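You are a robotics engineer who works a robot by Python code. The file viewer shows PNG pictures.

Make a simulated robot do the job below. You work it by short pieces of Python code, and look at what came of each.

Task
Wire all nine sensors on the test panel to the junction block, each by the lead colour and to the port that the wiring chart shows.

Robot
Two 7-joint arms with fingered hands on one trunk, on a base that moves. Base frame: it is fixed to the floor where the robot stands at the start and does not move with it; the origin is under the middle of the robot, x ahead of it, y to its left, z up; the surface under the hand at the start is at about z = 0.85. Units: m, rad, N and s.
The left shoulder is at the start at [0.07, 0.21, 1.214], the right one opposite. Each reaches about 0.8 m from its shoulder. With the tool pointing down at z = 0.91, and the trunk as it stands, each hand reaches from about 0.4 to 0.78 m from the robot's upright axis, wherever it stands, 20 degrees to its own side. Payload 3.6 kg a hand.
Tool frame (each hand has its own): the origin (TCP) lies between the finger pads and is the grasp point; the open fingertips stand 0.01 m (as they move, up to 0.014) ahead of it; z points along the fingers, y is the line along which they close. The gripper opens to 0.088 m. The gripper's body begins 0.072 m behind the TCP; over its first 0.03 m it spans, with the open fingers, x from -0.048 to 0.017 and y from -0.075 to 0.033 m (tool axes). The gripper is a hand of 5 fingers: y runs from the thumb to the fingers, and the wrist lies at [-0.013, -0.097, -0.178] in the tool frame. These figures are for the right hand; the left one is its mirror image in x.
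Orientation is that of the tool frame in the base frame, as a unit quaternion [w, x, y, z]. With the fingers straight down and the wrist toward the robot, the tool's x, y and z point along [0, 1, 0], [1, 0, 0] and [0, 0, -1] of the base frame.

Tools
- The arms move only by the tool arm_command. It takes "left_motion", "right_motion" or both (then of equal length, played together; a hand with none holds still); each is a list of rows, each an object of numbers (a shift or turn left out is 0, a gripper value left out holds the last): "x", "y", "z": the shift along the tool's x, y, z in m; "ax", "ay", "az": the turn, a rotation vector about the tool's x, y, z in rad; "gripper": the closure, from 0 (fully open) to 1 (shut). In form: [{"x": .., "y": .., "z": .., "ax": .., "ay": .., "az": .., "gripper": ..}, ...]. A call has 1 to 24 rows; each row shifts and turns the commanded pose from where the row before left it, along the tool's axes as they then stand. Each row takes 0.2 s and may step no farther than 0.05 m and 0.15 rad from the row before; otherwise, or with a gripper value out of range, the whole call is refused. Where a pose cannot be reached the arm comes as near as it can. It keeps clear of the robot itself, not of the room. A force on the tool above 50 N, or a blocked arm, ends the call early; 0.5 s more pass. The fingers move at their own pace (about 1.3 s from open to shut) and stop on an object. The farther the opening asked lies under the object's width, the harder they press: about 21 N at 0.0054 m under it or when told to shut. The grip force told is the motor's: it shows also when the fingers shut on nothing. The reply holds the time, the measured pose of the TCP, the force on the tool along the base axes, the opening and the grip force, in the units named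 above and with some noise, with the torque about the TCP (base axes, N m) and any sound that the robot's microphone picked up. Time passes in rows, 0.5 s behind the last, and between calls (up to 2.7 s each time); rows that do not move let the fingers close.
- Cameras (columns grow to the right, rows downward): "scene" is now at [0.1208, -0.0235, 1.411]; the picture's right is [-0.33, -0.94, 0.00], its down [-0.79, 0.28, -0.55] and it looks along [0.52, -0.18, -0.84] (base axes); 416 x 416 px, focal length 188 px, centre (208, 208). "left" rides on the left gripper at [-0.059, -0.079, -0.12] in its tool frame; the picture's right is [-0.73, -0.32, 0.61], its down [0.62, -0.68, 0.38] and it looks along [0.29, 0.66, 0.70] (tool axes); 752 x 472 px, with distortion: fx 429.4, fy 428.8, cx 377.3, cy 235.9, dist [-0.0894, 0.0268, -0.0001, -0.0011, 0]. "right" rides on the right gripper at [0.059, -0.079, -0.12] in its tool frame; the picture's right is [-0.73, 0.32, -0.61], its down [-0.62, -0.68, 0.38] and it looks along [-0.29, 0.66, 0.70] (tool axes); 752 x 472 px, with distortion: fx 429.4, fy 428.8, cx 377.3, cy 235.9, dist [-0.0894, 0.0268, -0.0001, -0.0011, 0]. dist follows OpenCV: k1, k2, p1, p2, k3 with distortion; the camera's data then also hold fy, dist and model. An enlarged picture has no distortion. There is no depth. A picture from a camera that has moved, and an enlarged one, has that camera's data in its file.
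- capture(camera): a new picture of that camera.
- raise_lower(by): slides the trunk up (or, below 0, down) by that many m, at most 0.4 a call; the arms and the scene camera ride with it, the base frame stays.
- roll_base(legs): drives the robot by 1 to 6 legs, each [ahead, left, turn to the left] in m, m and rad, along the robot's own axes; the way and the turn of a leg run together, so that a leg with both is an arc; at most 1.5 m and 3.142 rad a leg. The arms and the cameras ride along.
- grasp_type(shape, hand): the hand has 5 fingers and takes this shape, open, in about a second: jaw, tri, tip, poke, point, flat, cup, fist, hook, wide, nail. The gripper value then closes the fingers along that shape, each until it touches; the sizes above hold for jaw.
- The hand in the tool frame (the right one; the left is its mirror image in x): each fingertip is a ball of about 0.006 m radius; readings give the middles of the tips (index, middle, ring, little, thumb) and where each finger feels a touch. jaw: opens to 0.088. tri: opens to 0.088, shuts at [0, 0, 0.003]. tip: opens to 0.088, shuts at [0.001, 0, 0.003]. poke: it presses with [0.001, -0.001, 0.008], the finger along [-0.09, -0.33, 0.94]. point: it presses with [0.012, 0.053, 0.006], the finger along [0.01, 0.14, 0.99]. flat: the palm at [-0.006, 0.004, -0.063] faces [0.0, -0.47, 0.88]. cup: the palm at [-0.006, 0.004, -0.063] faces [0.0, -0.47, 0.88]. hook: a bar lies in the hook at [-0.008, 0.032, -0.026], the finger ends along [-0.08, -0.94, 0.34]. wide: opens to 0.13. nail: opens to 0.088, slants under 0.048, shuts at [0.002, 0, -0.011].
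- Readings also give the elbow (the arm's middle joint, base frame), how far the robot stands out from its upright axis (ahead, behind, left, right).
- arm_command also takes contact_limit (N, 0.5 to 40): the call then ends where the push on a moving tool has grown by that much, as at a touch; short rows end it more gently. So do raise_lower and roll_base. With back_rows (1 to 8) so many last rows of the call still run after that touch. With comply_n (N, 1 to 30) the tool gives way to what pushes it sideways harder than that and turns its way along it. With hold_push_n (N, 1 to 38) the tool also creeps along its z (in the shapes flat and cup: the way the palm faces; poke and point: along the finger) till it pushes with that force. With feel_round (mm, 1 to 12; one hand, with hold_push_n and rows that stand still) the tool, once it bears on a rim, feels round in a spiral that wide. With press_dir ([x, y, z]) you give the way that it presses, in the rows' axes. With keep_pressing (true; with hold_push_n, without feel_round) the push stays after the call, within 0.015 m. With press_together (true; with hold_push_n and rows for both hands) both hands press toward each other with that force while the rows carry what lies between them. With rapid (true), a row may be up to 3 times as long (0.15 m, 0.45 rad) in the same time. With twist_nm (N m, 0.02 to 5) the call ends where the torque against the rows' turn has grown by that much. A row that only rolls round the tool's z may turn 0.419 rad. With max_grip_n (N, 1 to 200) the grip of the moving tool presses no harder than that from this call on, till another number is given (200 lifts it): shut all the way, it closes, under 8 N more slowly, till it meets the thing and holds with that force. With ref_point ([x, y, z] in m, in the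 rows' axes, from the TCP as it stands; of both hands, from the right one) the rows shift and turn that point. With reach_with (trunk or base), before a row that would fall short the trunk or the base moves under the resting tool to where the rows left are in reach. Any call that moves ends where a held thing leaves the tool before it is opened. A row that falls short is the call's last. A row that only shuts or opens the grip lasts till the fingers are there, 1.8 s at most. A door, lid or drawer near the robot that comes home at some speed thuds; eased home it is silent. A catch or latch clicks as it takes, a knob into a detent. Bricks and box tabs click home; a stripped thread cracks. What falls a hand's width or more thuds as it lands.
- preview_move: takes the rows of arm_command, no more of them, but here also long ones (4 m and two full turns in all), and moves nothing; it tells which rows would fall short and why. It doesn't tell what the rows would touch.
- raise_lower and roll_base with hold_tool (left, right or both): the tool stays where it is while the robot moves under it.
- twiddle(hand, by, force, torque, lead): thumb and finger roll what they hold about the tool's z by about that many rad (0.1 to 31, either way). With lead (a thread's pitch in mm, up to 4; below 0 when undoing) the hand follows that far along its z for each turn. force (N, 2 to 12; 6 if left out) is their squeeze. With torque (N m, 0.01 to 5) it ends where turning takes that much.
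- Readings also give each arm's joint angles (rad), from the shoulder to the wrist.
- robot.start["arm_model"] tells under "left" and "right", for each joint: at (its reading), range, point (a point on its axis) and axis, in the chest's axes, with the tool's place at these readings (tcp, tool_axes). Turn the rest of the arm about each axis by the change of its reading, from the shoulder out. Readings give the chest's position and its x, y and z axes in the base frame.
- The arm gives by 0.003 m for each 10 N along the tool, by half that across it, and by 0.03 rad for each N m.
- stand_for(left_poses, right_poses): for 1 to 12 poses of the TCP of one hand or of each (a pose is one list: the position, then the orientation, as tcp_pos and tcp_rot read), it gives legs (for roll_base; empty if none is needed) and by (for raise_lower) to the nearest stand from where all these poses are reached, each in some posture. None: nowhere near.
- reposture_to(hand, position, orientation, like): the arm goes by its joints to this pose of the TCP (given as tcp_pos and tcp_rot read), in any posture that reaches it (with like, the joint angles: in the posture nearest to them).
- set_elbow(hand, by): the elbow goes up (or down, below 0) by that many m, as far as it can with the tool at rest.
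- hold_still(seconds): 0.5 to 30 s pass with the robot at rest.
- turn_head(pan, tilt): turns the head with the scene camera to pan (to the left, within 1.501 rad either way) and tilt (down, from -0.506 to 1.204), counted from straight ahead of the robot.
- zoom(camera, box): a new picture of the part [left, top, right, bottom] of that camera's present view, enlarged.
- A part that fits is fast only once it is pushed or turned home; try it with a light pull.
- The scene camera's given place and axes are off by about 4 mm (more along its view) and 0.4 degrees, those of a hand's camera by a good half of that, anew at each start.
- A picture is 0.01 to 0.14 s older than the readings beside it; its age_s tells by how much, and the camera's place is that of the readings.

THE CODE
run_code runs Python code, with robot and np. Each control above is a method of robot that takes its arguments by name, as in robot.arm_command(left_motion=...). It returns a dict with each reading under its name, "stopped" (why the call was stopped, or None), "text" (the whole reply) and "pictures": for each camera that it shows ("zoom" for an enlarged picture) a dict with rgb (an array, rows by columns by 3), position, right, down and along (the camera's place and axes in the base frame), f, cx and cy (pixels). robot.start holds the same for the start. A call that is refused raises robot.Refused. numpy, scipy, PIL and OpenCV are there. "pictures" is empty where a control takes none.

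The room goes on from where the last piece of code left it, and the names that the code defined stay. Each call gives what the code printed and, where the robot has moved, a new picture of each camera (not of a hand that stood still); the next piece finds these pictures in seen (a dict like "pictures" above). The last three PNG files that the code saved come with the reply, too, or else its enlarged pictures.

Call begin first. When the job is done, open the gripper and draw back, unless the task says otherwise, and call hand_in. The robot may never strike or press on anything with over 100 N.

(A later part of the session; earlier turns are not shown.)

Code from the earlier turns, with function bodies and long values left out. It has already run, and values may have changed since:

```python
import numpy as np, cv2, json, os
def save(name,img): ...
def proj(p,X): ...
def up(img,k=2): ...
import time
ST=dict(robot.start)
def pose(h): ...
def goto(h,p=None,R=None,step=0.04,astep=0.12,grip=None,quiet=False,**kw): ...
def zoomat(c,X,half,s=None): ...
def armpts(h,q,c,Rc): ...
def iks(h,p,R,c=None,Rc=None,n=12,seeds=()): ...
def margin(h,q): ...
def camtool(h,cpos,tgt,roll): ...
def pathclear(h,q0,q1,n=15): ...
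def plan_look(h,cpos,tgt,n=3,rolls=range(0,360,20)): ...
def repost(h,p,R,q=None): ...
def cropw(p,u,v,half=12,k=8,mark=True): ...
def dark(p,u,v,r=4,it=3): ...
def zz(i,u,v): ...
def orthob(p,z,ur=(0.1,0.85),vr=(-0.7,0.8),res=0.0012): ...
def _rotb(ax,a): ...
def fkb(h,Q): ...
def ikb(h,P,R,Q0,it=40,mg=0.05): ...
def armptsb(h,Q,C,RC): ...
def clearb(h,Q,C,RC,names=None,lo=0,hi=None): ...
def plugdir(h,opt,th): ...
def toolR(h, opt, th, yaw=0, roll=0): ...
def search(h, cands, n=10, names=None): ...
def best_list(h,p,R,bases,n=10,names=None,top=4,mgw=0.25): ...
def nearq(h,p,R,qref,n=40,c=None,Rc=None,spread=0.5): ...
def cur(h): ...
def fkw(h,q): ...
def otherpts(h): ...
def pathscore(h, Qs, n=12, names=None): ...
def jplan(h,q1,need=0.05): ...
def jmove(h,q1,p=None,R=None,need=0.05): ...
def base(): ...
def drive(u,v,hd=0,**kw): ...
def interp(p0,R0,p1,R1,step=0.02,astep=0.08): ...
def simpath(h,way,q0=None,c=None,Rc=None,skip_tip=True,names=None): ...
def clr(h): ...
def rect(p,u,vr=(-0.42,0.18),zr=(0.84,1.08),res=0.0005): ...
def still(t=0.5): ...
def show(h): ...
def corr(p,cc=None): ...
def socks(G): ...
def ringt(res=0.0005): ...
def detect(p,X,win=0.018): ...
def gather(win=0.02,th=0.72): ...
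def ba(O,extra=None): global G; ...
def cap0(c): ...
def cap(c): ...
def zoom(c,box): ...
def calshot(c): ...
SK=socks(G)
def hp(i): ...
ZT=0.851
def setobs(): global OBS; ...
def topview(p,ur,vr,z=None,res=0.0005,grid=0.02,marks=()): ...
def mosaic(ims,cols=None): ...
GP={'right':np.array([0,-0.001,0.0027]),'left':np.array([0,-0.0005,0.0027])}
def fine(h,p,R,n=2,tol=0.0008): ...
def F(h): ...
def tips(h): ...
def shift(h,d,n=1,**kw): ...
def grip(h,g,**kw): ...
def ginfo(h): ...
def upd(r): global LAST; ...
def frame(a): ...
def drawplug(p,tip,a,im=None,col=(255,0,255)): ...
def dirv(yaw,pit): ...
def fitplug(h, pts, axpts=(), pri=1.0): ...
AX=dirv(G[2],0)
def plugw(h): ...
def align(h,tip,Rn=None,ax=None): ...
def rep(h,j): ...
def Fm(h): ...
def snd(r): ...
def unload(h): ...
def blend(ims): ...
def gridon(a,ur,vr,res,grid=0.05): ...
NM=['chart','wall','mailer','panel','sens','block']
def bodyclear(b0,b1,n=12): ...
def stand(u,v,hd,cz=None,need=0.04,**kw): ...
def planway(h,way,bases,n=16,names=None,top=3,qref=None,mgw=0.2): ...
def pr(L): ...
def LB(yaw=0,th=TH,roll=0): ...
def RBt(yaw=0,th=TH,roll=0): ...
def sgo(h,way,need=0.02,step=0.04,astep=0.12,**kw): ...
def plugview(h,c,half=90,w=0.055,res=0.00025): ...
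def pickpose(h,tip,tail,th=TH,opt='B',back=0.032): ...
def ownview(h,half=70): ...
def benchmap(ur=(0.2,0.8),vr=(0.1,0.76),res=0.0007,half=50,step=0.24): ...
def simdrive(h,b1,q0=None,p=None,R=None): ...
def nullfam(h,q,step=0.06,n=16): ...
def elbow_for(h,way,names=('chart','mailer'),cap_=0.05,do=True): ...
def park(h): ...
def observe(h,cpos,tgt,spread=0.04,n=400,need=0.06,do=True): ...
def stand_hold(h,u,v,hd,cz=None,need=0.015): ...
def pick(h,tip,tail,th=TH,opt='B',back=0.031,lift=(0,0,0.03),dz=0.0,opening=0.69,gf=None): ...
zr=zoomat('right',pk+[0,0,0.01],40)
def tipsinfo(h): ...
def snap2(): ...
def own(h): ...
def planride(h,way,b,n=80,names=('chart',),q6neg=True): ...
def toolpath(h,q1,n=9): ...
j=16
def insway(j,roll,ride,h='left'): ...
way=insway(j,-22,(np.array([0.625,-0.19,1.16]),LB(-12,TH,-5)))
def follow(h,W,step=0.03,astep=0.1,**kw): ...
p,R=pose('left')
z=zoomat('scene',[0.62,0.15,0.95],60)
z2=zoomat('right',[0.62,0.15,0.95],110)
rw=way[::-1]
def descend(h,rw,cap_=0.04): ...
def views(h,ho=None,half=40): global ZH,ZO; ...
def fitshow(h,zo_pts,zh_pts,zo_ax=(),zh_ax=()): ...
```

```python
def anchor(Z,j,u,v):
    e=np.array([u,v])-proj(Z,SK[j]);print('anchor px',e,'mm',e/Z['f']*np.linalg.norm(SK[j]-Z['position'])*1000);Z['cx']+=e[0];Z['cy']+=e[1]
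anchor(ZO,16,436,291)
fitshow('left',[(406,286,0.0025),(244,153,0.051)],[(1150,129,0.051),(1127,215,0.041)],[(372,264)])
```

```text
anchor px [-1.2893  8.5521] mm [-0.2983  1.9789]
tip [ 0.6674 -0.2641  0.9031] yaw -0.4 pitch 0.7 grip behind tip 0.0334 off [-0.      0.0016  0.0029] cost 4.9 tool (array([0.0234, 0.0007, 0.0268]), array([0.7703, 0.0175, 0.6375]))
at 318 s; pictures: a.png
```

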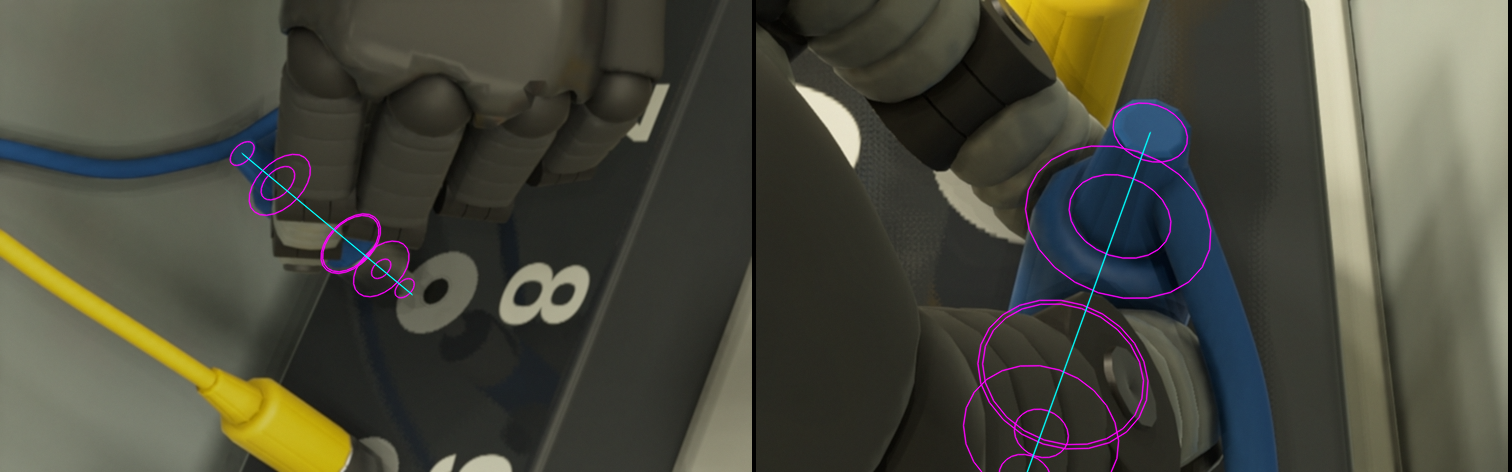

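```python
def rep(h,j,tag=''):
    t,a=plugw(h);print(tag,'tip-sock',np.round((t-SK[j])*1000,1),'yaw %.1f pit %.1f'%(np.degrees(np.arctan2(a[1],a[0])),np.degrees(np.arcsin(a[2]))),'F',np.round(Fm(h),1),'w',ST[h+'_width'],'gf',ST[h+'_gripper_force'])
def lineup(h,j,gap=0.004,off=(0,0,0)):
    p,R=align(h,SK[j]-AX*gap+off,pose(h)[1]);goto(h,p,R,step=0.008,astep=0.04,quiet=True)
    for k in range(4):
        still();p0,R0=pose(h)
        if np.linalg.norm((p0-p)[1:])<0.0007 and abs(p0[0]-p[0])<0.002: break
        shift(h,(p-p0)*0.8)
    rep(h,j,'lined')
def feed(h,j,depth=0.005,lim=2.0):
    t,a=plugw(h);d=(SK[j]-t)@AX+depth
    r=shift(h,AX*d,n=max(2,int(d/0.0007)) if d<0.016 else 22,contact_limit=lim);still();rep(h,j,'fed');return r
lineup('left',j);feed('left',j);views('left')
```

```text
lined tip-sock [-4.8  0.   0.4] yaw -0.7 pit -0.3 F [-0.3 -0.3  0.2] w 0.006 gf 5.0
STOPPED: stopped in row 12 (left hand): the force on the tool changed by as much as was asked; the commanded pose now lies on the row's line, as far along as the tool got
fed tip-sock [ 1.5  0.7 -0.6] yaw -0.7 pit -0.3 F [0.4 0.2 0. ] w 0.0061 gf 5.1
pred ZO tip [410.7013 263.9275] collar [373.2208 231.3486] ZH exit [1178.5968  137.3502] base [1147.2986  220.1336]
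at 323 s; pictures: scene, left, a.png
```

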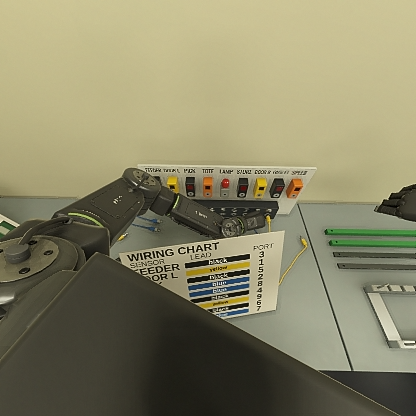

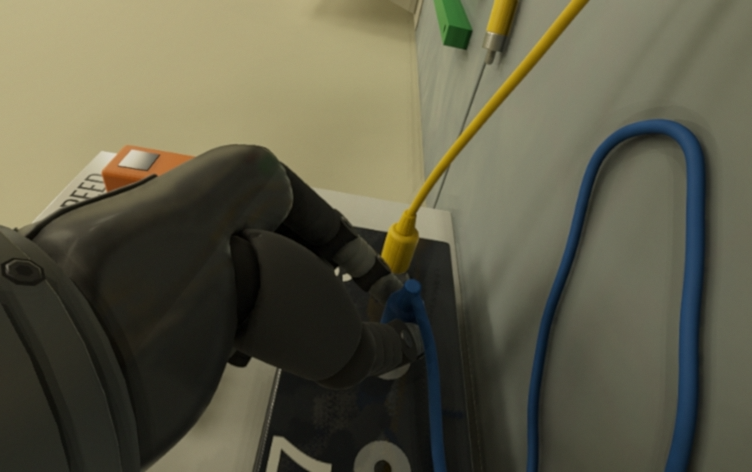

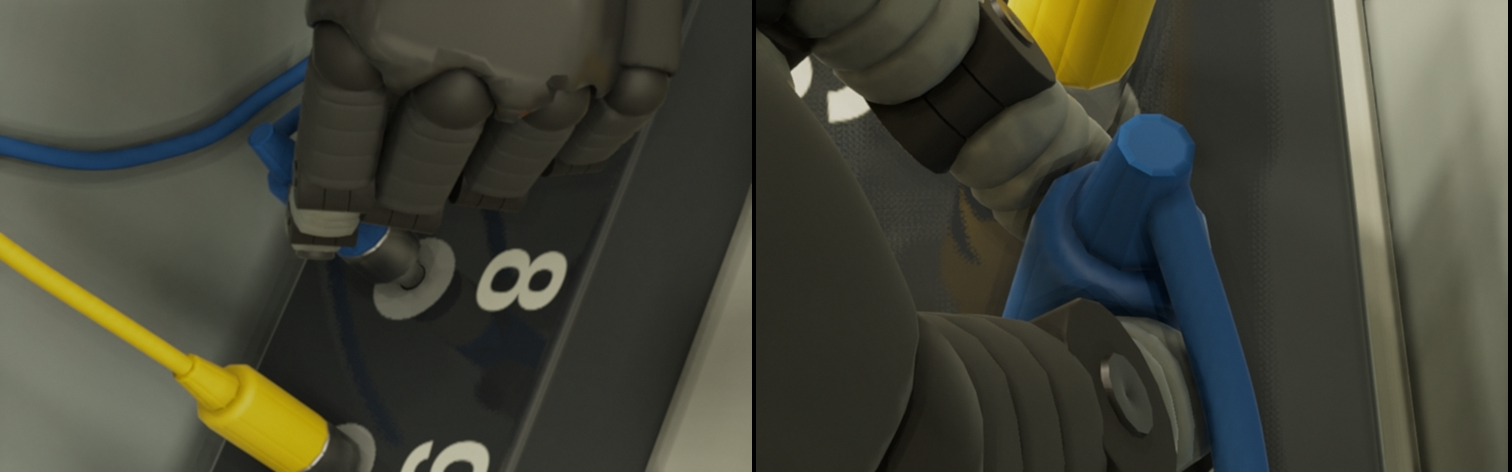

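```python
def seat(h,j,gmax=21,fmax=19,dmax=0.019):
    ok=False
    for k in range(16):
        f=Fm(h);lat=f-AX*(f@AX);lat=np.where(abs(lat)>0.8,lat,0)*0.00015
        r=shift(h,AX*0.0015+lat,n=2,max_grip_n=gmax);s=snd(r);r2=still();s+=snd(r2);rep(h,j,str(s))
        if r['stopped']: break
        if any('snap' in x or 'click' in x for x in s): ok=True;break
        if -Fm(h)@AX>fmax or (plugw(h)[0]-SK[j])@AX>dmax: break
    return ok
ok=seat('left',j);print(ok);views('left')
```

```text
[] tip-sock [ 1.3  0.6 -0. ] yaw -0.7 pit -0.3 F [-1.6 -0.  -0.2] w 0.0062 gf 9.1
[] tip-sock [ 1.4  0.5 -0.6] yaw -0.7 pit -0.3 F [-2.9 -0.3 -0. ] w 0.0045 gf 21.0
[] tip-sock [ 1.8  0.1 -0.9] yaw -0.7 pit -0.5 F [-4.9  0.3  0.6] w 0.0045 gf 21.0
[] tip-sock [ 5.  -0.6 -0.5] yaw -0.8 pit -0.4 F [-5.3 -0.5  0.5] w 0.0045 gf 20.8
[] tip-sock [ 4.3  0.  -0.4] yaw -0.7 pit -0.6 F [-7.  -0.5  0.4] w 0.0045 gf 20.8
[] tip-sock [ 4.8  0.1 -0.3] yaw -0.7 pit -0.6 F [-8.1 -0.1  0.7] w 0.0045 gf 21.4
[] tip-sock [ 8.  -0.4  0.2] yaw -0.9 pit -0.6 F [-10.2  -1.    0.8] w 0.0045 gf 20.9
[] tip-sock [ 6.8 -0.3  0.4] yaw -0.9 pit -0.7 F [-11.3  -1.2   1.2] w 0.0045 gf 20.8
['heard: snap'] tip-sock [10.2 -2.2 -0.5] yaw -0.9 pit -0.5 F [-8.8 -1.4  1.3] w 0.0045 gf 21.3
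True
pred ZO tip [409.5635 262.9894] collar [373.2046 231.0598] ZH exit [1179.4689  110.9679] base [1148.0648  194.6833]
at 333 s; pictures: scene, left, a.png
```

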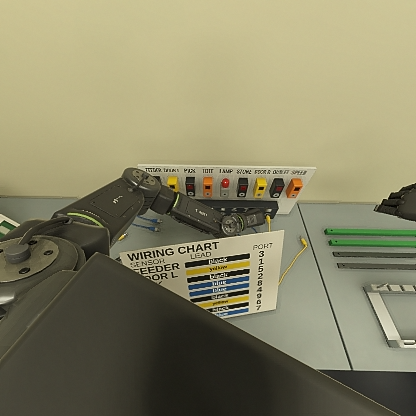

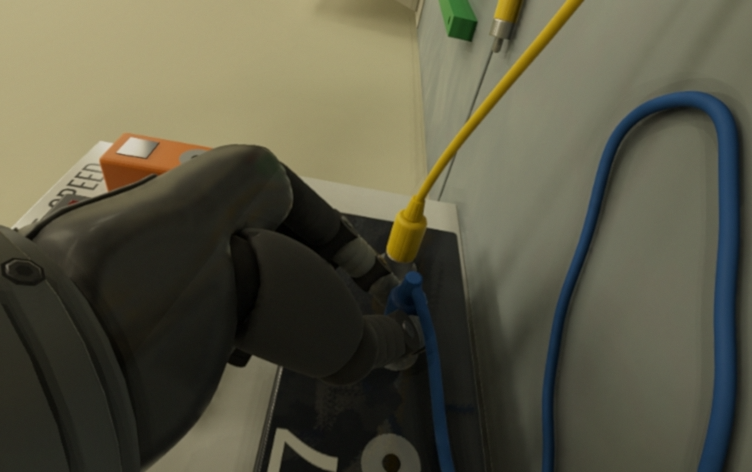

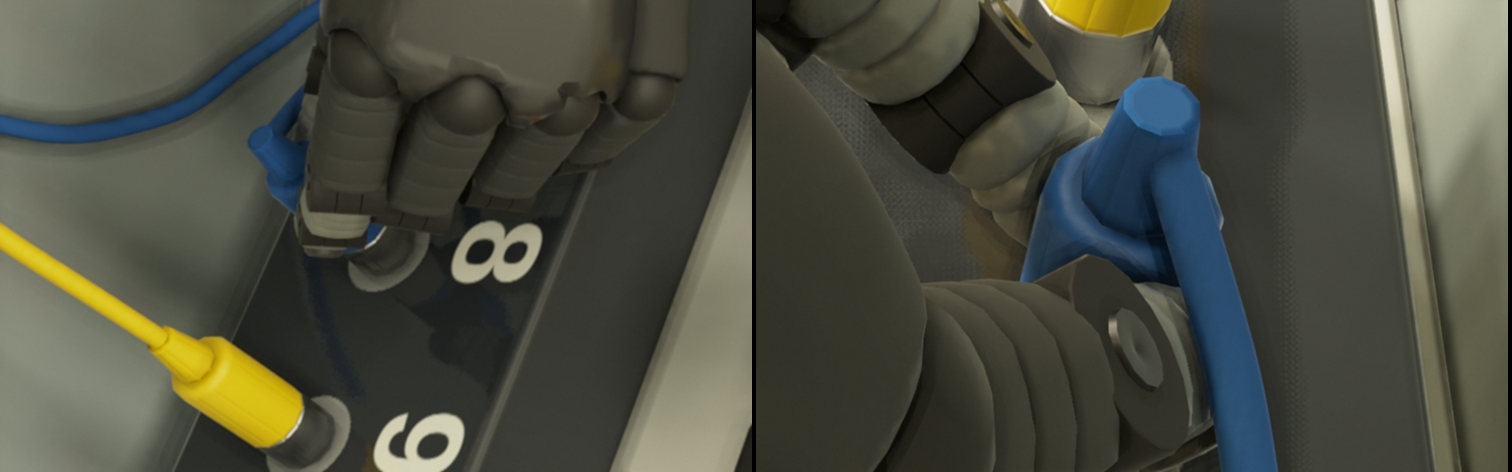

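```python
def release(h,j,op=0.72,pull=True):
    if pull:
        for k in range(6):
            f=Fm(h)@AX
            if f>1.8: break
            shift(h,-AX*min(0.004,max(0.001,(2.5-f)*0.0005)),n=3);still()
        rep(h,j,'pull');held=Fm(h)@AX>1.8
        print('HOLDS' if held else 'DOES NOT HOLD')
        if not held: raise RuntimeError('no hold')
        shift(h,AX*0.001)
    r=grip(h,op);print(snd(r))
    shift(h,[-0.004,0,0.025],n=4)
def ascend(h,way,cap_=0.04):
    for i in range(len(way)):
        d,ok=elbow_for(h,way[i:],cap_=cap_)
        if d<0.015 or not ok: raise RuntimeError('ascend %s %s'%(d,ok))
        sgo(h,[way[i]],need=0.012,step=0.025,astep=0.1)
release('left',j)
ascend('left',way[2:]);still()
z=zoomat('right',SK[15]-AX*0.03,70);z2=zoomat('left',SK[15]-AX*0.03,110);save('a.png',mosaic([z['rgb'],z2['rgb']]))
```

```text
pull tip-sock [ 6.8  0.8 -0.8] yaw -0.6 pit -0.3 F [ 2.5  0.2 -0.7] w 0.0035 gf 21.0
HOLDS
[]
elbow: now d 0.042 mg 0.11 ok True; best dz -0.039 d 0.040 mg 0.33 ok True
   want [ 0.9063  0.5503 -1.6669  1.576  -0.5659 -0.5763  1.0914] got [ 0.925  0.546 -1.695  1.574 -0.569 -0.585  1.115]
left at [ 0.6308 -0.2451  0.9582] err 0.0019 0.009 F [1.1944 0.3215 0.    ] elbow [0.5456 0.1623 1.2133]
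   q [ 1.094  0.632 -1.824  1.686 -0.435 -0.436  0.965] clr {'chart': (0.055, 14), 'sens': (0.035, 24), 'block': (0.033, 17)}
elbow: now d 0.042 mg 0.32 ok True; best dz 0.000 d 0.042 mg 0.32 ok True
left at [ 0.6258 -0.1906  1.1619] err 0.0021 0.005 F [-0.5342 -0.0684 -0.3   ] elbow [0.5525 0.2022 1.4263]
   q [ 2.016  0.77  -2.244  2.182  0.45  -0.534  0.62 ] clr {}
at 346 s; pictures: scene, left, a.png
```

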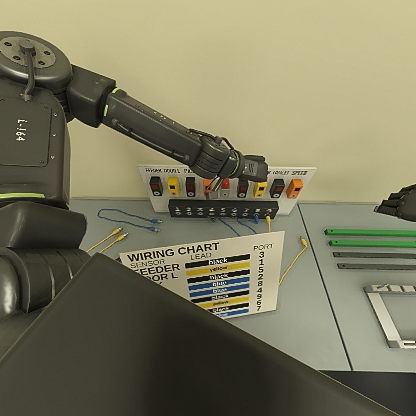

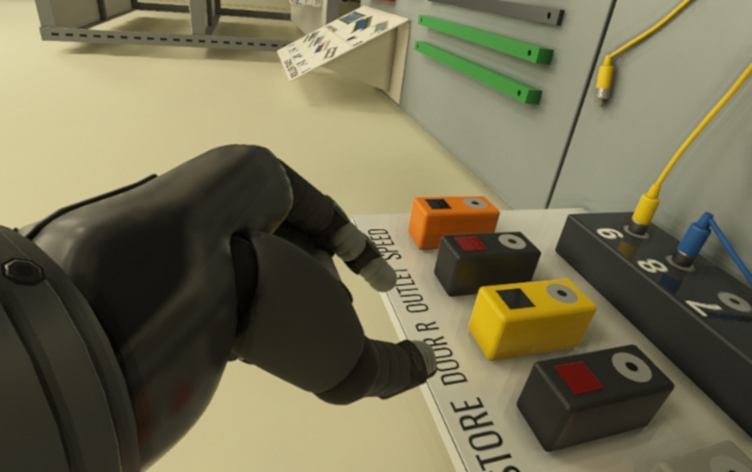

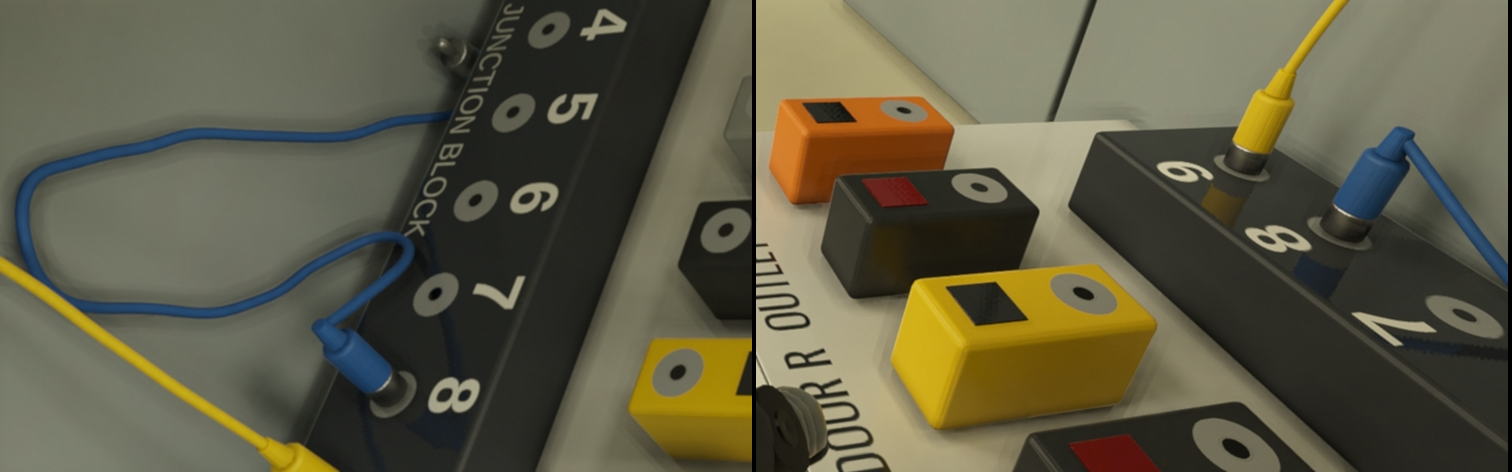

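```python
w=[([0.6,0.0,1.15],LB(0)),([0.6,0.07,1.06],LB(0))]
print(simpath('left',w));elbow_for('left',w)
sgo('left',w);still()
Lc=cap('left');Rc_=cap('right')
z=zoomat('left',[0.62,-0.14,0.86],120);save('a.png',z['rgb'])
zr=zoomat('right',[0.6,-0.14,0.86],75)
save('b.png',mosaic([topview(z,(0.48,0.72),(-0.3,0.02),z=ZT+0.003,res=0.0005),topview(zr,(0.48,0.72),(-0.3,0.02),z=ZT+0.003,res=0.0005)]))
```

```text
{'err': np.float64(0.0156), 'mg': 0.03, 'cl': {'chart': 0.036}, 'q': array([ 2.0069,  1.8219, -2.5356,  2.4118,  0.5798, -0.4615, -0.3186]), 'mincl': 0.036}
elbow: now d 0.036 mg 0.02 ok False; best dz 0.000 d 0.036 mg 0.02 ok False
Traceback (most recent call last):
  File "code70", line 4, in <module>
    sgo('left',w);still()
    ~~~^^^^^^^^^^
  File "code38", line 9, in sgo
    if s['err']>0.004 or s['mincl']<need: raise RuntimeError('sgo %s %s'%(p,s))
                                          ^^^^^^^^^^^^^^^^^^^^^^^^^^^^^^^^^^^^^
RuntimeError: sgo [0.6, 0.0, 1.15] {'err': np.float64(0.0156), 'mg': 0.03, 'cl': {}, 'q': array([ 2.3026,  1.5087, -2.5238,  2.4833,  0.7782, -0.6738, -0.0658]), 'mincl': 0.086}
at 346 s; pictures: none, as the robot has not moved
```

```python
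p,R=pose('left');sgo('left',[([0.59,-0.19,1.17],R)])
stand(0.125,-0.02,-8,None);print(pose('left')[0]);upd(robot.turn_head(pan=0.1,tilt=0.95))
w=[([0.615,0.03,1.05],LB(-10)),([0.62,0.03,0.96],LB(-10))]
elbow_for('left',w);sgo('left',w);still()
z=zoomat('left',[0.63,-0.12,0.86],130);save('a.png',z['rgb'])
zr=zoomat('right',[0.6,-0.14,0.86],90)
save('b.png',mosaic([topview(z,(0.48,0.72),(-0.3,0.02),z=ZT+0.003,res=0.0005),topview(zr,(0.48,0.72),(-0.3,0.02),z=ZT+0.003,res=0.0005)]))
```

```text
left at [ 0.5886 -0.1888  1.1694] err 0.0020 0.004 F [-0.4764  0.6504  0.5   ] elbow [0.5522 0.204  1.4285]
   q [ 2.016  0.77  -2.201  2.304  0.447 -0.66   0.658] clr {}
base [ 0.1245 -0.0161 -7.6266] chest [ 0.1282 -0.0203  1.34  ]
stand [ 0.1245 -0.0161 -7.6266] 1.34 clear (0.086, 'chart')
[ 0.6158 -0.0198  1.1692]
elbow: now d 0.058 mg 0.23 ok True; best dz 0.000 d 0.058 mg 0.23 ok True
left at [0.6141 0.0278 1.0485] err 0.0028 0.006 F [ 0.2044 -0.5729 -0.8   ] elbow [0.4579 0.3782 1.3576]
left at [0.619  0.0317 0.9612] err 0.0023 0.005 F [ 0.3207 -0.1649 -0.1   ] elbow [0.4583 0.3704 1.28  ]
   q [ 1.356  0.878 -2.119  1.929 -0.115 -0.265  0.482] clr {'chart': (0.063, 14), 'sens': (0.049, 24), 'block': (0.046, 17)}
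at 354 s; pictures: scene, right, left, a.png, b.png
```

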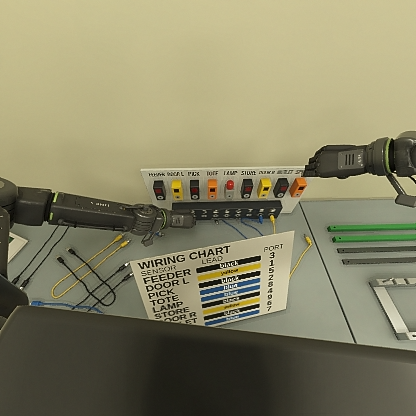

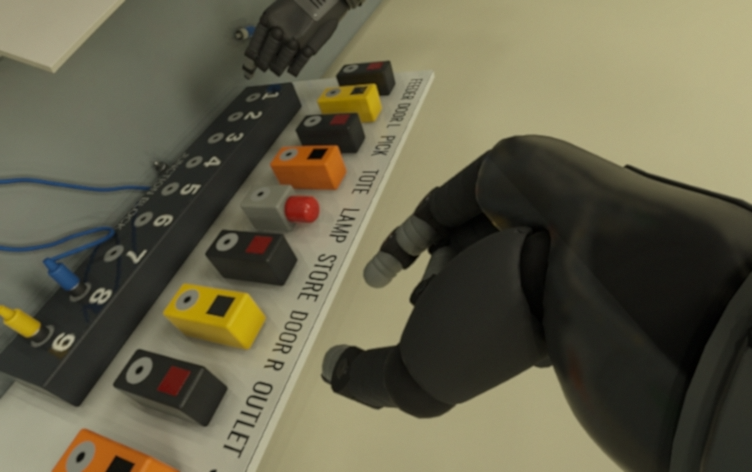

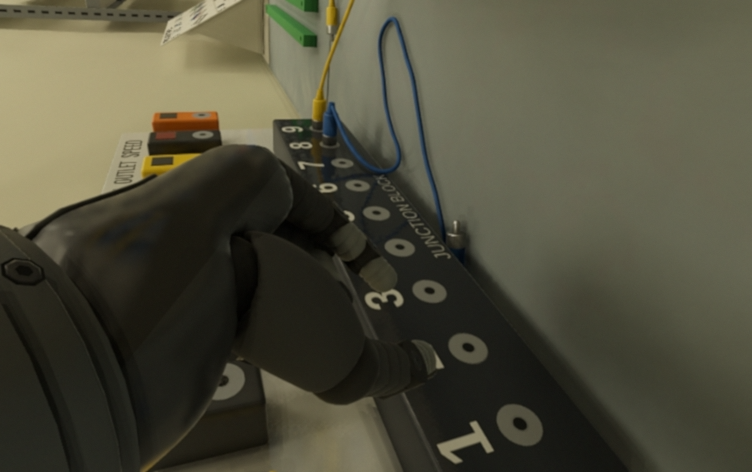

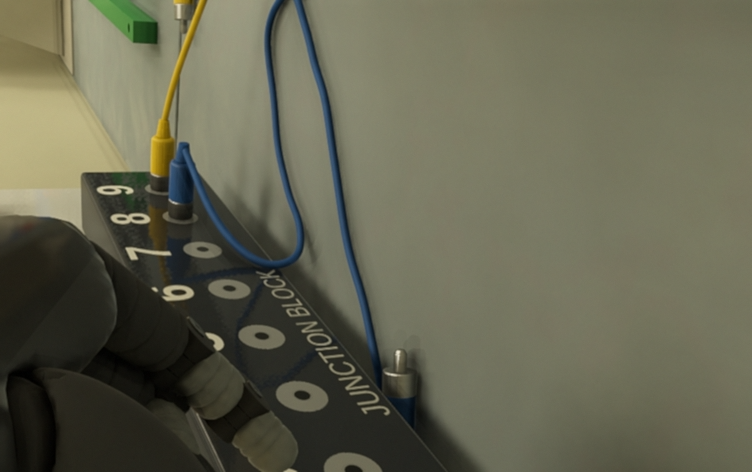

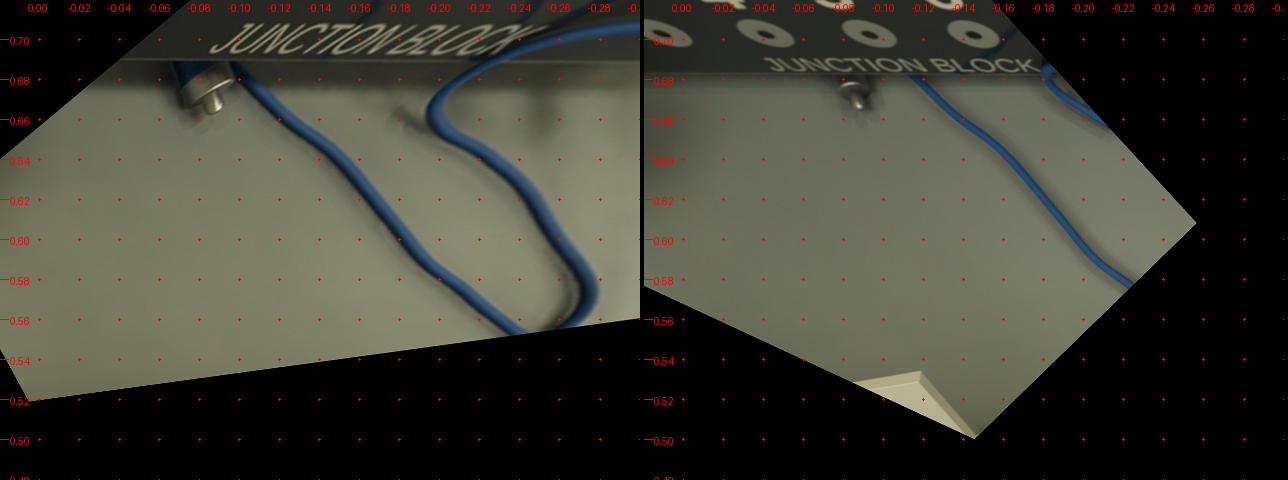

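```python
BR_=[(bu,bv,hd,cz) for (bu,bv,hd) in[(0.15,0.15,0),(0.11,0.12,25),(0.07,0.12,50),(0.05,0.12,70)] for cz in(1.39,1.3)]
t=time.time()
for (u,v) in[(0.6,0.27),(0.48,0.28),(0.55,0.4),(0.38,0.4),(0.55,0.5),(0.37,0.53),(0.25,0.62)]:
    out=[]
    for yw in(-45,0,45,90,135,170):
        L=best_list('right',[u,v,ZT+0.01],RBt(yw),BR_,n=10,names=NM,top=1)
        out.append('%d:%s'%(yw,'-' if not L else '%d/%.1f@%d'%(L[0][2]*1000,L[0][3],L[0][0][2])))
    print((u,v),out)
print(time.time()-t)
```

```text
(0.6, 0.27) ['-45:72/0.1@70', '0:53/0.3@70', '45:32/0.4@50', '90:-41/0.2@50', '135:-', '170:-']
(0.48, 0.28) ['-45:9/0.3@50', '0:-26/0.3@50', '45:34/0.2@70', '90:53/0.5@70', '135:59/0.1@70', '170:125/0.1@70']
(0.55, 0.4) ['-45:61/0.1@50', '0:78/0.2@70', '45:74/0.9@70', '90:77/0.5@70', '135:-', '170:-']
(0.38, 0.4) ['-45:-', '0:52/0.4@70', '45:19/0.5@70', '90:63/0.7@70', '135:73/0.2@70', '170:138/0.1@70']
(0.55, 0.5) ['-45:92/0.3@70', '0:83/0.6@70', '45:78/0.4@70', '90:14/0.2@50', '135:-', '170:-']
(0.37, 0.53) ['-45:154/0.1@70', '0:59/0.2@70', '45:96/0.1@70', '90:119/0.5@70', '135:55/0.1@70', '170:-']
(0.25, 0.62) ['-45:-', '0:125/0.1@70', '45:38/0.5@70', '90:113/0.7@70', '135:102/0.1@70', '170:-']
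5.644520282745361
at 354 s; pictures: none, as the robot has not moved
```

```python
for (u,v) in[(0.62,-0.172),(0.60,-0.192)]:
  for th,yw in[(0,45),(10,45),(20,45),(10,25),(20,25),(30,20)]:
    R=LB(yw,th);L=best_list('left',[u,v,ZT+0.009],R,[(0.12,-0.04,-25,1.335),(0.125,-0.02,-8,1.335)],n=40,names=['chart','panel','sens','block'],top=1)
    print((u,v),th,yw,[(l[0][2],np.round(l[1],2),l[2],l[3]) for l in L])
```

```text
(0.62, -0.172) 0 45 [(-25, array([ 0.86,  0.59, -1.55,  1.55,  0.36, -0.78,  1.06]), 0.005, 0.64)]
(0.62, -0.172) 10 45 [(-8, array([ 1.1 ,  0.05, -1.94,  1.2 ,  0.45, -0.78,  1.1 ]), 0.015, 0.45)]
(0.62, -0.172) 20 45 [(-25, array([ 0.9 ,  0.46, -1.67,  1.54,  0.16, -1.12,  1.1 ]), 0.022, 0.29)]
(0.62, -0.172) 10 25 [(-8, array([ 1.04,  0.13, -1.81,  1.19,  0.63, -0.57,  0.53]), 0.012, 0.53)]
(0.62, -0.172) 20 25 [(-8, array([ 1.22,  0.01, -2.17,  1.24,  0.39, -0.62,  1.04]), 0.021, 0.4)]
(0.62, -0.172) 30 20 [(-25, array([ 0.98,  0.52, -1.83,  1.59,  0.02, -0.91,  0.89]), 0.031, 0.51)]
(0.6, -0.192) 0 45 [(-8, array([ 1.26, -0.03, -2.21,  1.2 ,  0.58, -0.55,  1.42]), 0.025, 0.36)]
(0.6, -0.192) 10 45 [(-25, array([ 1.16,  0.41, -2.03,  1.56,  0.31, -0.93,  1.46]), 0.028, 0.48)]
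(0.6, -0.192) 20 45 [(-25, array([ 1.28,  0.24, -2.25,  1.53,  0.37, -1.06,  1.57]), 0.009, 0.32)]
(0.6, -0.192) 10 25 [(-25, array([ 1.14,  0.49, -1.98,  1.56,  0.32, -0.66,  1.09]), 0.032, 0.59)]
(0.6, -0.192) 20 25 [(-25, array([ 1.  ,  0.48, -1.82,  1.58,  0.17, -0.88,  0.96]), 0.029, 0.54)]
(0.6, -0.192) 30 20 [(-25, array([ 1.11,  0.41, -2.04,  1.59,  0.05, -0.96,  1.07]), 0.019, 0.45)]
at 354 s; pictures: none, as the robot has not moved
```

```python
w=[([0.622,-0.08,0.97],LB(-5,30))];elbow_for('left',w,cap_=0.05);sgo('left',w,need=0.015)
stand_hold('left',0.12,-0.04,-24)
RC_=LB(28,20);pc=np.array([0.608,-0.184,ZT+0.009])
w=[(pc+[0,0.01,0.09],LB(20,22)),(pc+[0,0,0.05],RC_),(pc,RC_)]
d,ok=elbow_for('left',w);assert ok and d>0.018
sgo('left',w[:2],need=0.012,step=0.02);still()
z=zoomat('left',pc,110);zr=zoomat('right',pc,60)
save('b.png',mosaic([topview(z,(0.55,0.67),(-0.25,-0.11),z=ZT+0.002,res=0.0003,grid=0.01),topview(zr,(0.55,0.67),(-0.25,-0.11),z=ZT+0.002,res=0.0003,grid=0.01)]))
```

```text
elbow: now d 0.061 mg 0.37 ok True; best dz 0.000 d 0.061 mg 0.37 ok True
left at [ 0.621  -0.0794  0.9688] err 0.0017 0.005 F [-0.1748 -0.0973 -0.2   ] elbow [0.5208 0.2584 1.3052]
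   q [ 1.501  0.457 -2.199  1.785  0.265 -0.403  0.618] clr {'chart': (0.065, 15), 'sens': (0.036, 24), 'block': (0.047, 17)}
hold sim [ 1.467   0.9368 -2.2053  2.0124  0.1089 -0.4739  0.6471] cl 0.066 err 0.0000 mg 0.34 arms 0.237
base [  0.1203  -0.0409 -23.8986] chest [ 0.1237 -0.0437  1.3443]
   q [ 1.436  0.962 -2.182  2.021  0.089 -0.469  0.637] clr {'chart': (0.068, 15), 'sens': (0.034, 24), 'block': (0.045, 17)}
elbow: now d 0.014 mg 0.44 ok True; best dz 0.000 d 0.014 mg 0.44 ok True
Traceback (most recent call last):
  File "code74", line 6, in <module>
    d,ok=elbow_for('left',w);assert ok and d>0.018
                                    ^^^^^^^^^^^^^^
AssertionError
at 358 s; pictures: scene, right, left
```

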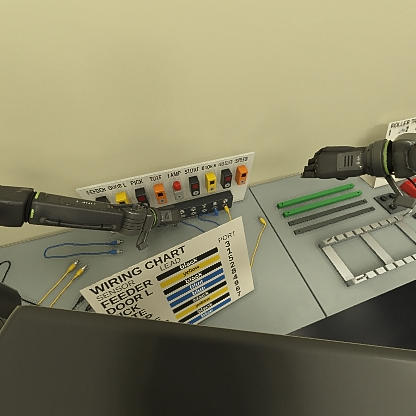

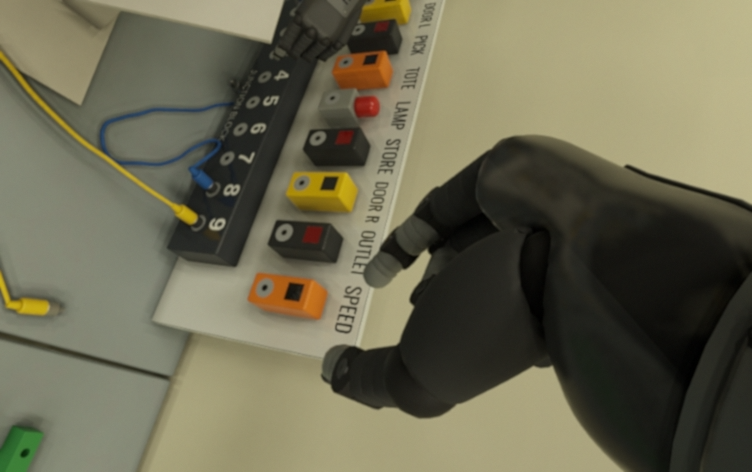

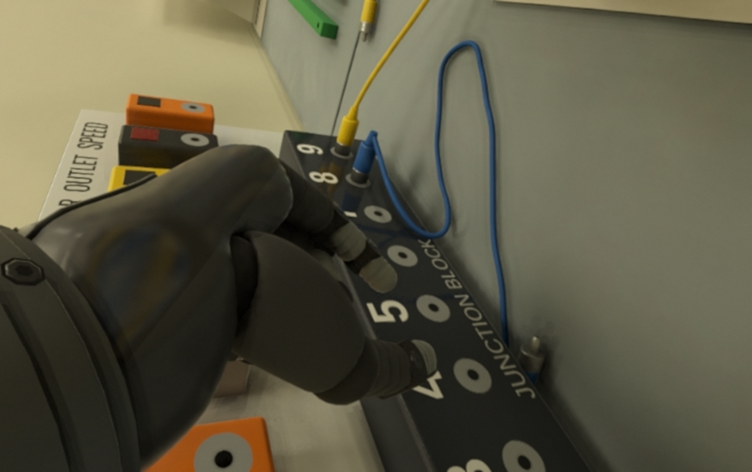

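```python
for th,yw,uu in[(12,22,0.61),(15,15,0.612),(20,15,0.615),(20,25,0.62),(10,30,0.608)]:
    pc=np.array([uu,-0.184+(uu-0.608),ZT+0.009]);RC_=LB(yw,th)
    w=[(pc+[0.005,0.03,0.08],LB(yw-10,th+4)),(pc+[0,0,0.04],RC_),(pc,RC_)]
    print(th,yw,uu,simpath('left',w,names=['chart','sens','block','panel'])['cl']);elbow_for('left',w,do=False)
```

```text
12 22 0.61 {'chart': 0.05, 'sens': 0.028, 'block': 0.024}
elbow: now d 0.050 mg 0.41 ok True; best dz 0.000 d 0.050 mg 0.41 ok True
15 15 0.612 {'chart': 0.054, 'sens': 0.029, 'block': 0.025}
elbow: now d 0.054 mg 0.40 ok True; best dz 0.000 d 0.054 mg 0.40 ok True
20 15 0.615 {'chart': 0.045, 'sens': 0.031, 'block': 0.026}
elbow: now d 0.045 mg 0.42 ok True; best dz 0.007 d 0.045 mg 0.36 ok True
20 25 0.62 {'chart': 0.037, 'sens': 0.025, 'block': 0.021}
elbow: now d 0.037 mg 0.44 ok True; best dz 0.007 d 0.037 mg 0.38 ok True
10 30 0.608 {'chart': 0.043, 'sens': 0.028, 'block': 0.025}
elbow: now d 0.043 mg 0.42 ok True; best dz 0.000 d 0.043 mg 0.42 ok True
at 358 s; pictures: none, as the robot has not moved
```

```python
pc=np.array([0.608,-0.184,ZT+0.009]);RC_=LB(28,12)
w=[(pc+[0.005,0.03,0.08],LB(15,16)),(pc+[0,0,0.045],RC_)]
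sgo('left',w,need=0.012,step=0.02);still()
z=zoomat('left',pc,110);zr=zoomat('right',pc,60)
save('b.png',mosaic([topview(z,(0.55,0.67),(-0.25,-0.11),z=ZT+0.002,res=0.0003,grid=0.01),topview(zr,(0.55,0.67),(-0.25,-0.11),z=ZT+0.002,res=0.0003,grid=0.01)]))
```

```text
left at [ 0.6124 -0.1552  0.9377] err 0.0027 0.005 F [-0.0783  0.7575 -0.5   ] elbow [0.5629 0.1771 1.2672]
left at [ 0.6073 -0.1845  0.9048] err 0.0009 0.006 F [ 0.4567 -0.2036  0.1   ] elbow [0.5566 0.1465 1.2321]
   q [ 1.213  0.552 -1.951  1.712  0.365 -0.794  1.07 ] clr {'bench': (0.049, 17), 'chart': (0.039, 15), 'sens': (0.038, 26), 'block': (0.027, 24)}
at 362 s; pictures: scene, left, b.png
```

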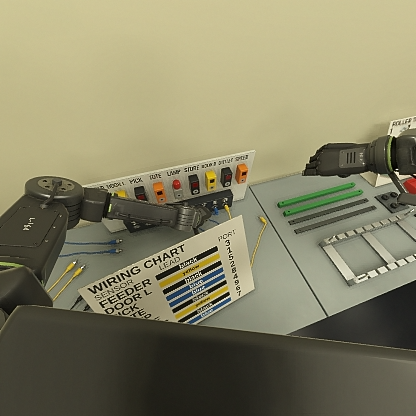

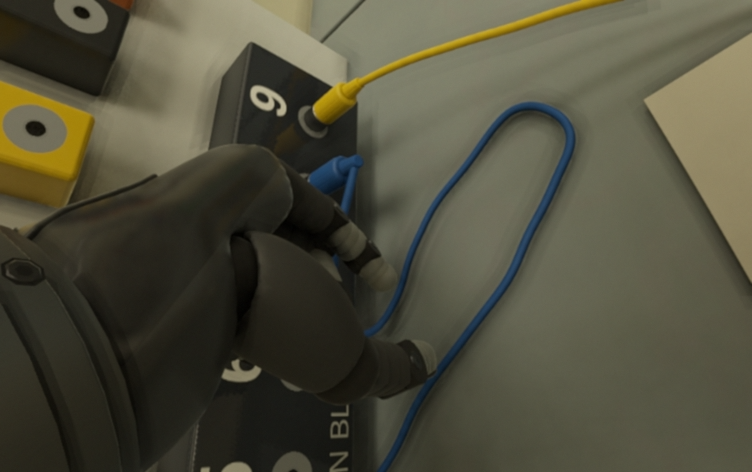

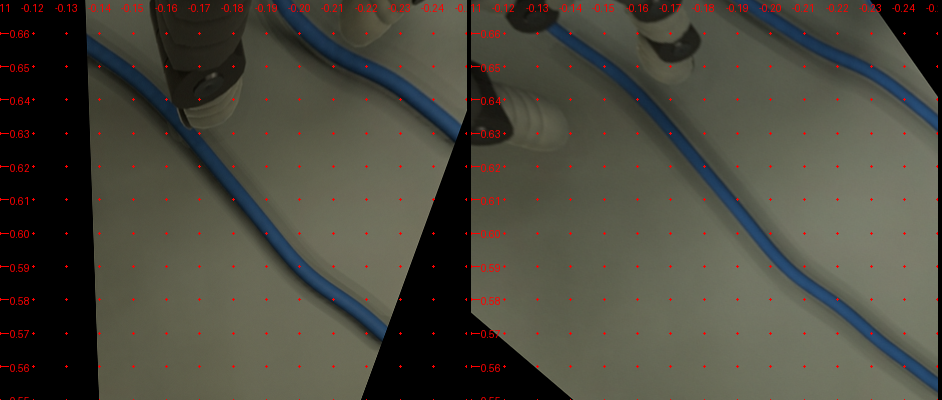

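```python
def touchdown(h,g,R,lim=2.5,low=0.0075):
    p=np.r_[g[:2],ZT+0.0068]-R@GP[h]
    goto(h,p+[0,0,0.012],R,step=0.02,quiet=True);fine(h,p+[0,0,0.007],R,3,0.001)
    r=shift(h,[0,0,-0.012],n=12,contact_limit=lim);still();tipsinfo(h)
    return tips(h)[[0,4],2].min()-ZT
RC_=LB(36,12)
print(simpath('left',[(pc,RC_)],names=['chart','sens','block']))
touchdown('left',np.array([0.610,-0.1845]),RC_)
upd(robot.arm_command(left_motion=[{'gripper':1.0},{},{},{},{}],max_grip_n=6));tipsinfo('left');ims=[own('left')['rgb'][:,150:600]]
shift('left',[0,0,0.01],n=5);still();tipsinfo('left');ims.append(own('left')['rgb'][:,150:600])
save('a.png',mosaic(ims))
```

```text
{'err': np.float64(0.0), 'mg': 0.57, 'cl': {'chart': 0.038, 'sens': 0.045, 'block': 0.027}, 'q': array([ 1.0831,  0.4695, -1.9148,  1.5592,  0.2673, -0.8453,  1.1982]), 'mincl': 0.027}
STOPPED: stopped in row 11 (left hand): the force on the tool changed by as much as was asked; the commanded pose now lies on the row's line, as far along as the tool got
w 0.0250 gf 0.0 idx [ 0.6205 -0.2005  0.8572] th [ 0.5991 -0.1696  0.8577] touch [None, array([ 0.5968, -0.1686,  0.8499])] F [ 0.  -0.3 -0.1]
w 0.0000 gf 2.8 idx [ 0.6094 -0.1873  0.8575] th [ 0.6077 -0.1829  0.8587] touch [None, None] F [0.  0.2 1.4]
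w 0.0000 gf 6.0 idx [ 0.6064 -0.1872  0.8677] th [ 0.609  -0.1821  0.8691] touch [None, None] F [-0.5 -0.1 -0.2]
at 372 s; pictures: scene, left, a.png
```

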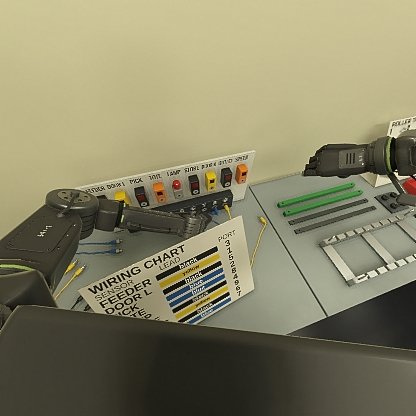

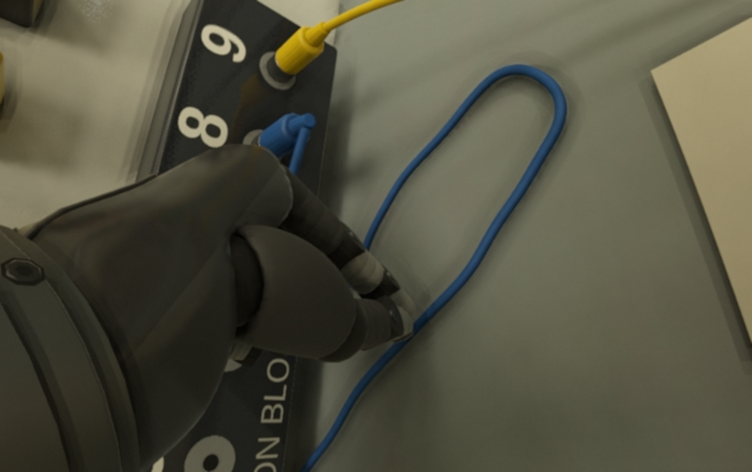

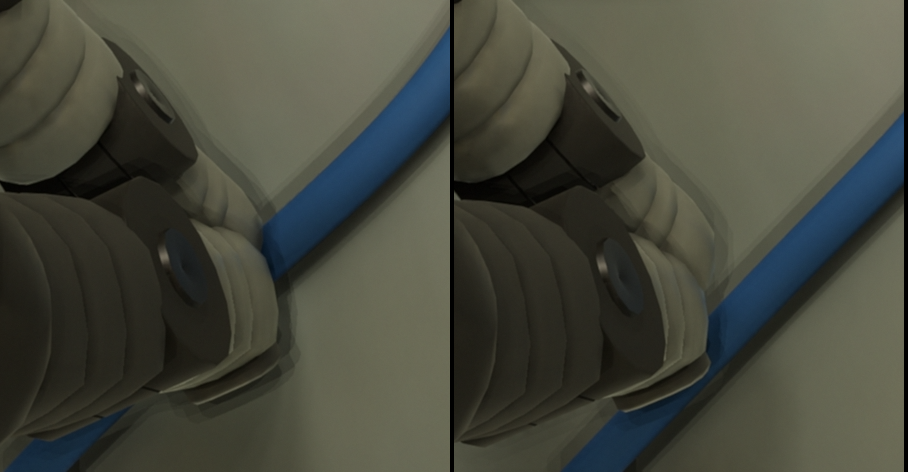

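```python
def pressdown(h,g,R,lim=2.0):
    off=R@np.array(ST[h+'_fingertips'])[[0,4]].mean(0)
    p=np.r_[g[:2],ZT+0.0105]-off
    goto(h,p+[0,0,0.01],R,step=0.02,quiet=True);fine(h,p+[0,0,0.005],R,3,0.001)
    r=shift(h,[0,0,-0.012],n=12,contact_limit=lim);still()
    for k in range(4):
        if Fm(h)[2]>1.2: break
        shift(h,[0,0,-0.0007]);still()
    tipsinfo(h)
RC_=LB(25,10)
print(simpath('left',[([0.62,-0.176,0.861],RC_),([0.572,-0.24,0.861],RC_)],names=['chart','sens','block','plate']))
pressdown('left',np.array([0.619,-0.177]),RC_)
for k in range(3):
    shift('left',[-0.013,-0.018,0],n=4);still();tipsinfo('left')
    fz=Fm('left')[2]
    if fz<1.0 or fz>3.5: shift('left',[0,0,float(np.clip((fz-2)*0.0004,-0.001,0.001))])
show('left')
zr=zoomat('right',[0.62,-0.16,0.86],70);save('a.png',zr['rgb'])
```

```text
{'err': np.float64(0.0001), 'mg': 0.58, 'cl': {'chart': 0.021, 'sens': 0.046, 'block': 0.012, 'plate': 0.046}, 'q': array([ 1.1023,  0.3381, -1.9488,  1.4891,  0.3306, -0.7392,  1.0948]), 'mincl': 0.012}
STOPPED: stopped in row 8 (left hand): the force on the tool changed by as much as was asked; the commanded pose now lies on the row's line, as far along as the tool got
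w 0.0000 gf 3.3 idx [ 0.6181 -0.18    0.8584] th [ 0.6224 -0.1757  0.8589] touch [None, None] F [0.2 0.2 1.3]
w 0.0000 gf 5.8 idx [ 0.6007 -0.196   0.8599] th [ 0.6086 -0.197   0.8616] touch [None, None] F [0.1 0.9 1.8]
w 0.0000 gf 6.6 idx [ 0.5872 -0.2142  0.8598] th [ 0.5951 -0.2152  0.8615] touch [None, None] F [0.7 1.1 2.4]
w 0.0000 gf 5.6 idx [ 0.5738 -0.2313  0.8595] th [ 0.5817 -0.2324  0.8612] touch [None, None] F [0.9 1.4 2.7]
   q [ 1.08   0.375 -1.906  1.51   0.328 -0.742  1.052] clr {'bench': (0.006, 17), 'chart': (0.027, 13), 'plate': (0.042, 19), 'block': (0.053, 24)}
at 385 s; pictures: scene, left, a.png
```

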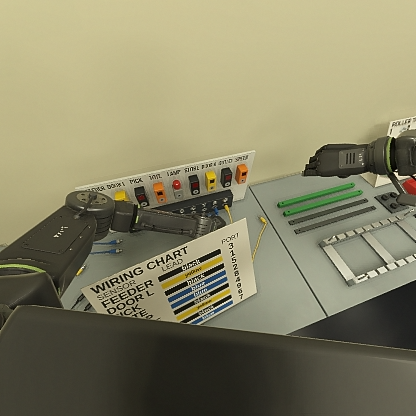

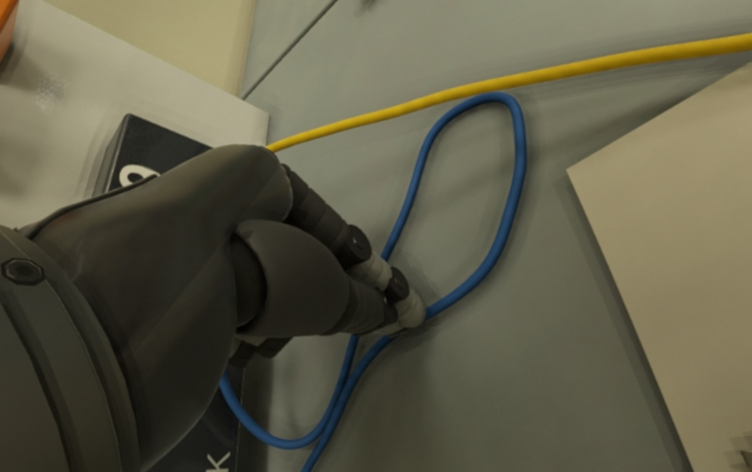

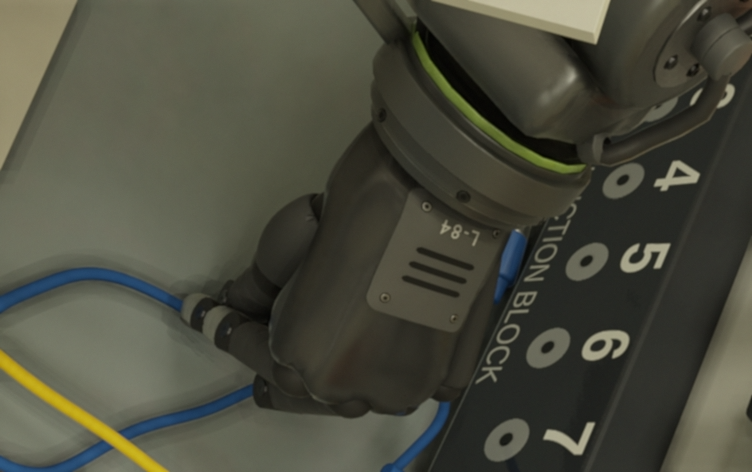

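```python
shift('left',[0,0,0.012],n=3);grip('left',0.8)
sgo('left',[([0.60,-0.16,0.93],LB(15,14))],need=0.012,step=0.02)
sgo('left',[([0.605,-0.06,0.95],LB(10,20))],need=0.012,step=0.02);still()
z=zoomat('left',[0.62,-0.17,0.86],150);zr=zoomat('right',[0.6,-0.2,0.86],80)
save('b.png',mosaic([topview(z,(0.48,0.71),(-0.36,-0.04),z=ZT+0.004,res=0.0005),topview(zr,(0.48,0.71),(-0.36,-0.04),z=ZT+0.004,res=0.0005)]))
```

```text
left at [ 0.6016 -0.1601  0.9319] err 0.0025 0.005 F [-0.1953  1.3791  0.1   ] elbow [0.561  0.1808 1.2577]
   q [ 1.304  0.665 -2.009  1.841  0.408 -0.675  0.855] clr {'chart': (0.044, 15), 'sens': (0.042, 24), 'block': (0.045, 24)}
left at [ 0.6054 -0.0619  0.9495] err 0.0020 0.003 F [-0.3981 -0.1072 -0.3   ] elbow [0.5324 0.2712 1.2807]
   q [ 1.337  0.988 -2.082  2.054  0.236 -0.607  0.744] clr {'chart': (0.054, 15), 'sens': (0.04, 24), 'block': (0.057, 16)}
at 391 s; pictures: scene, left, b.png
```

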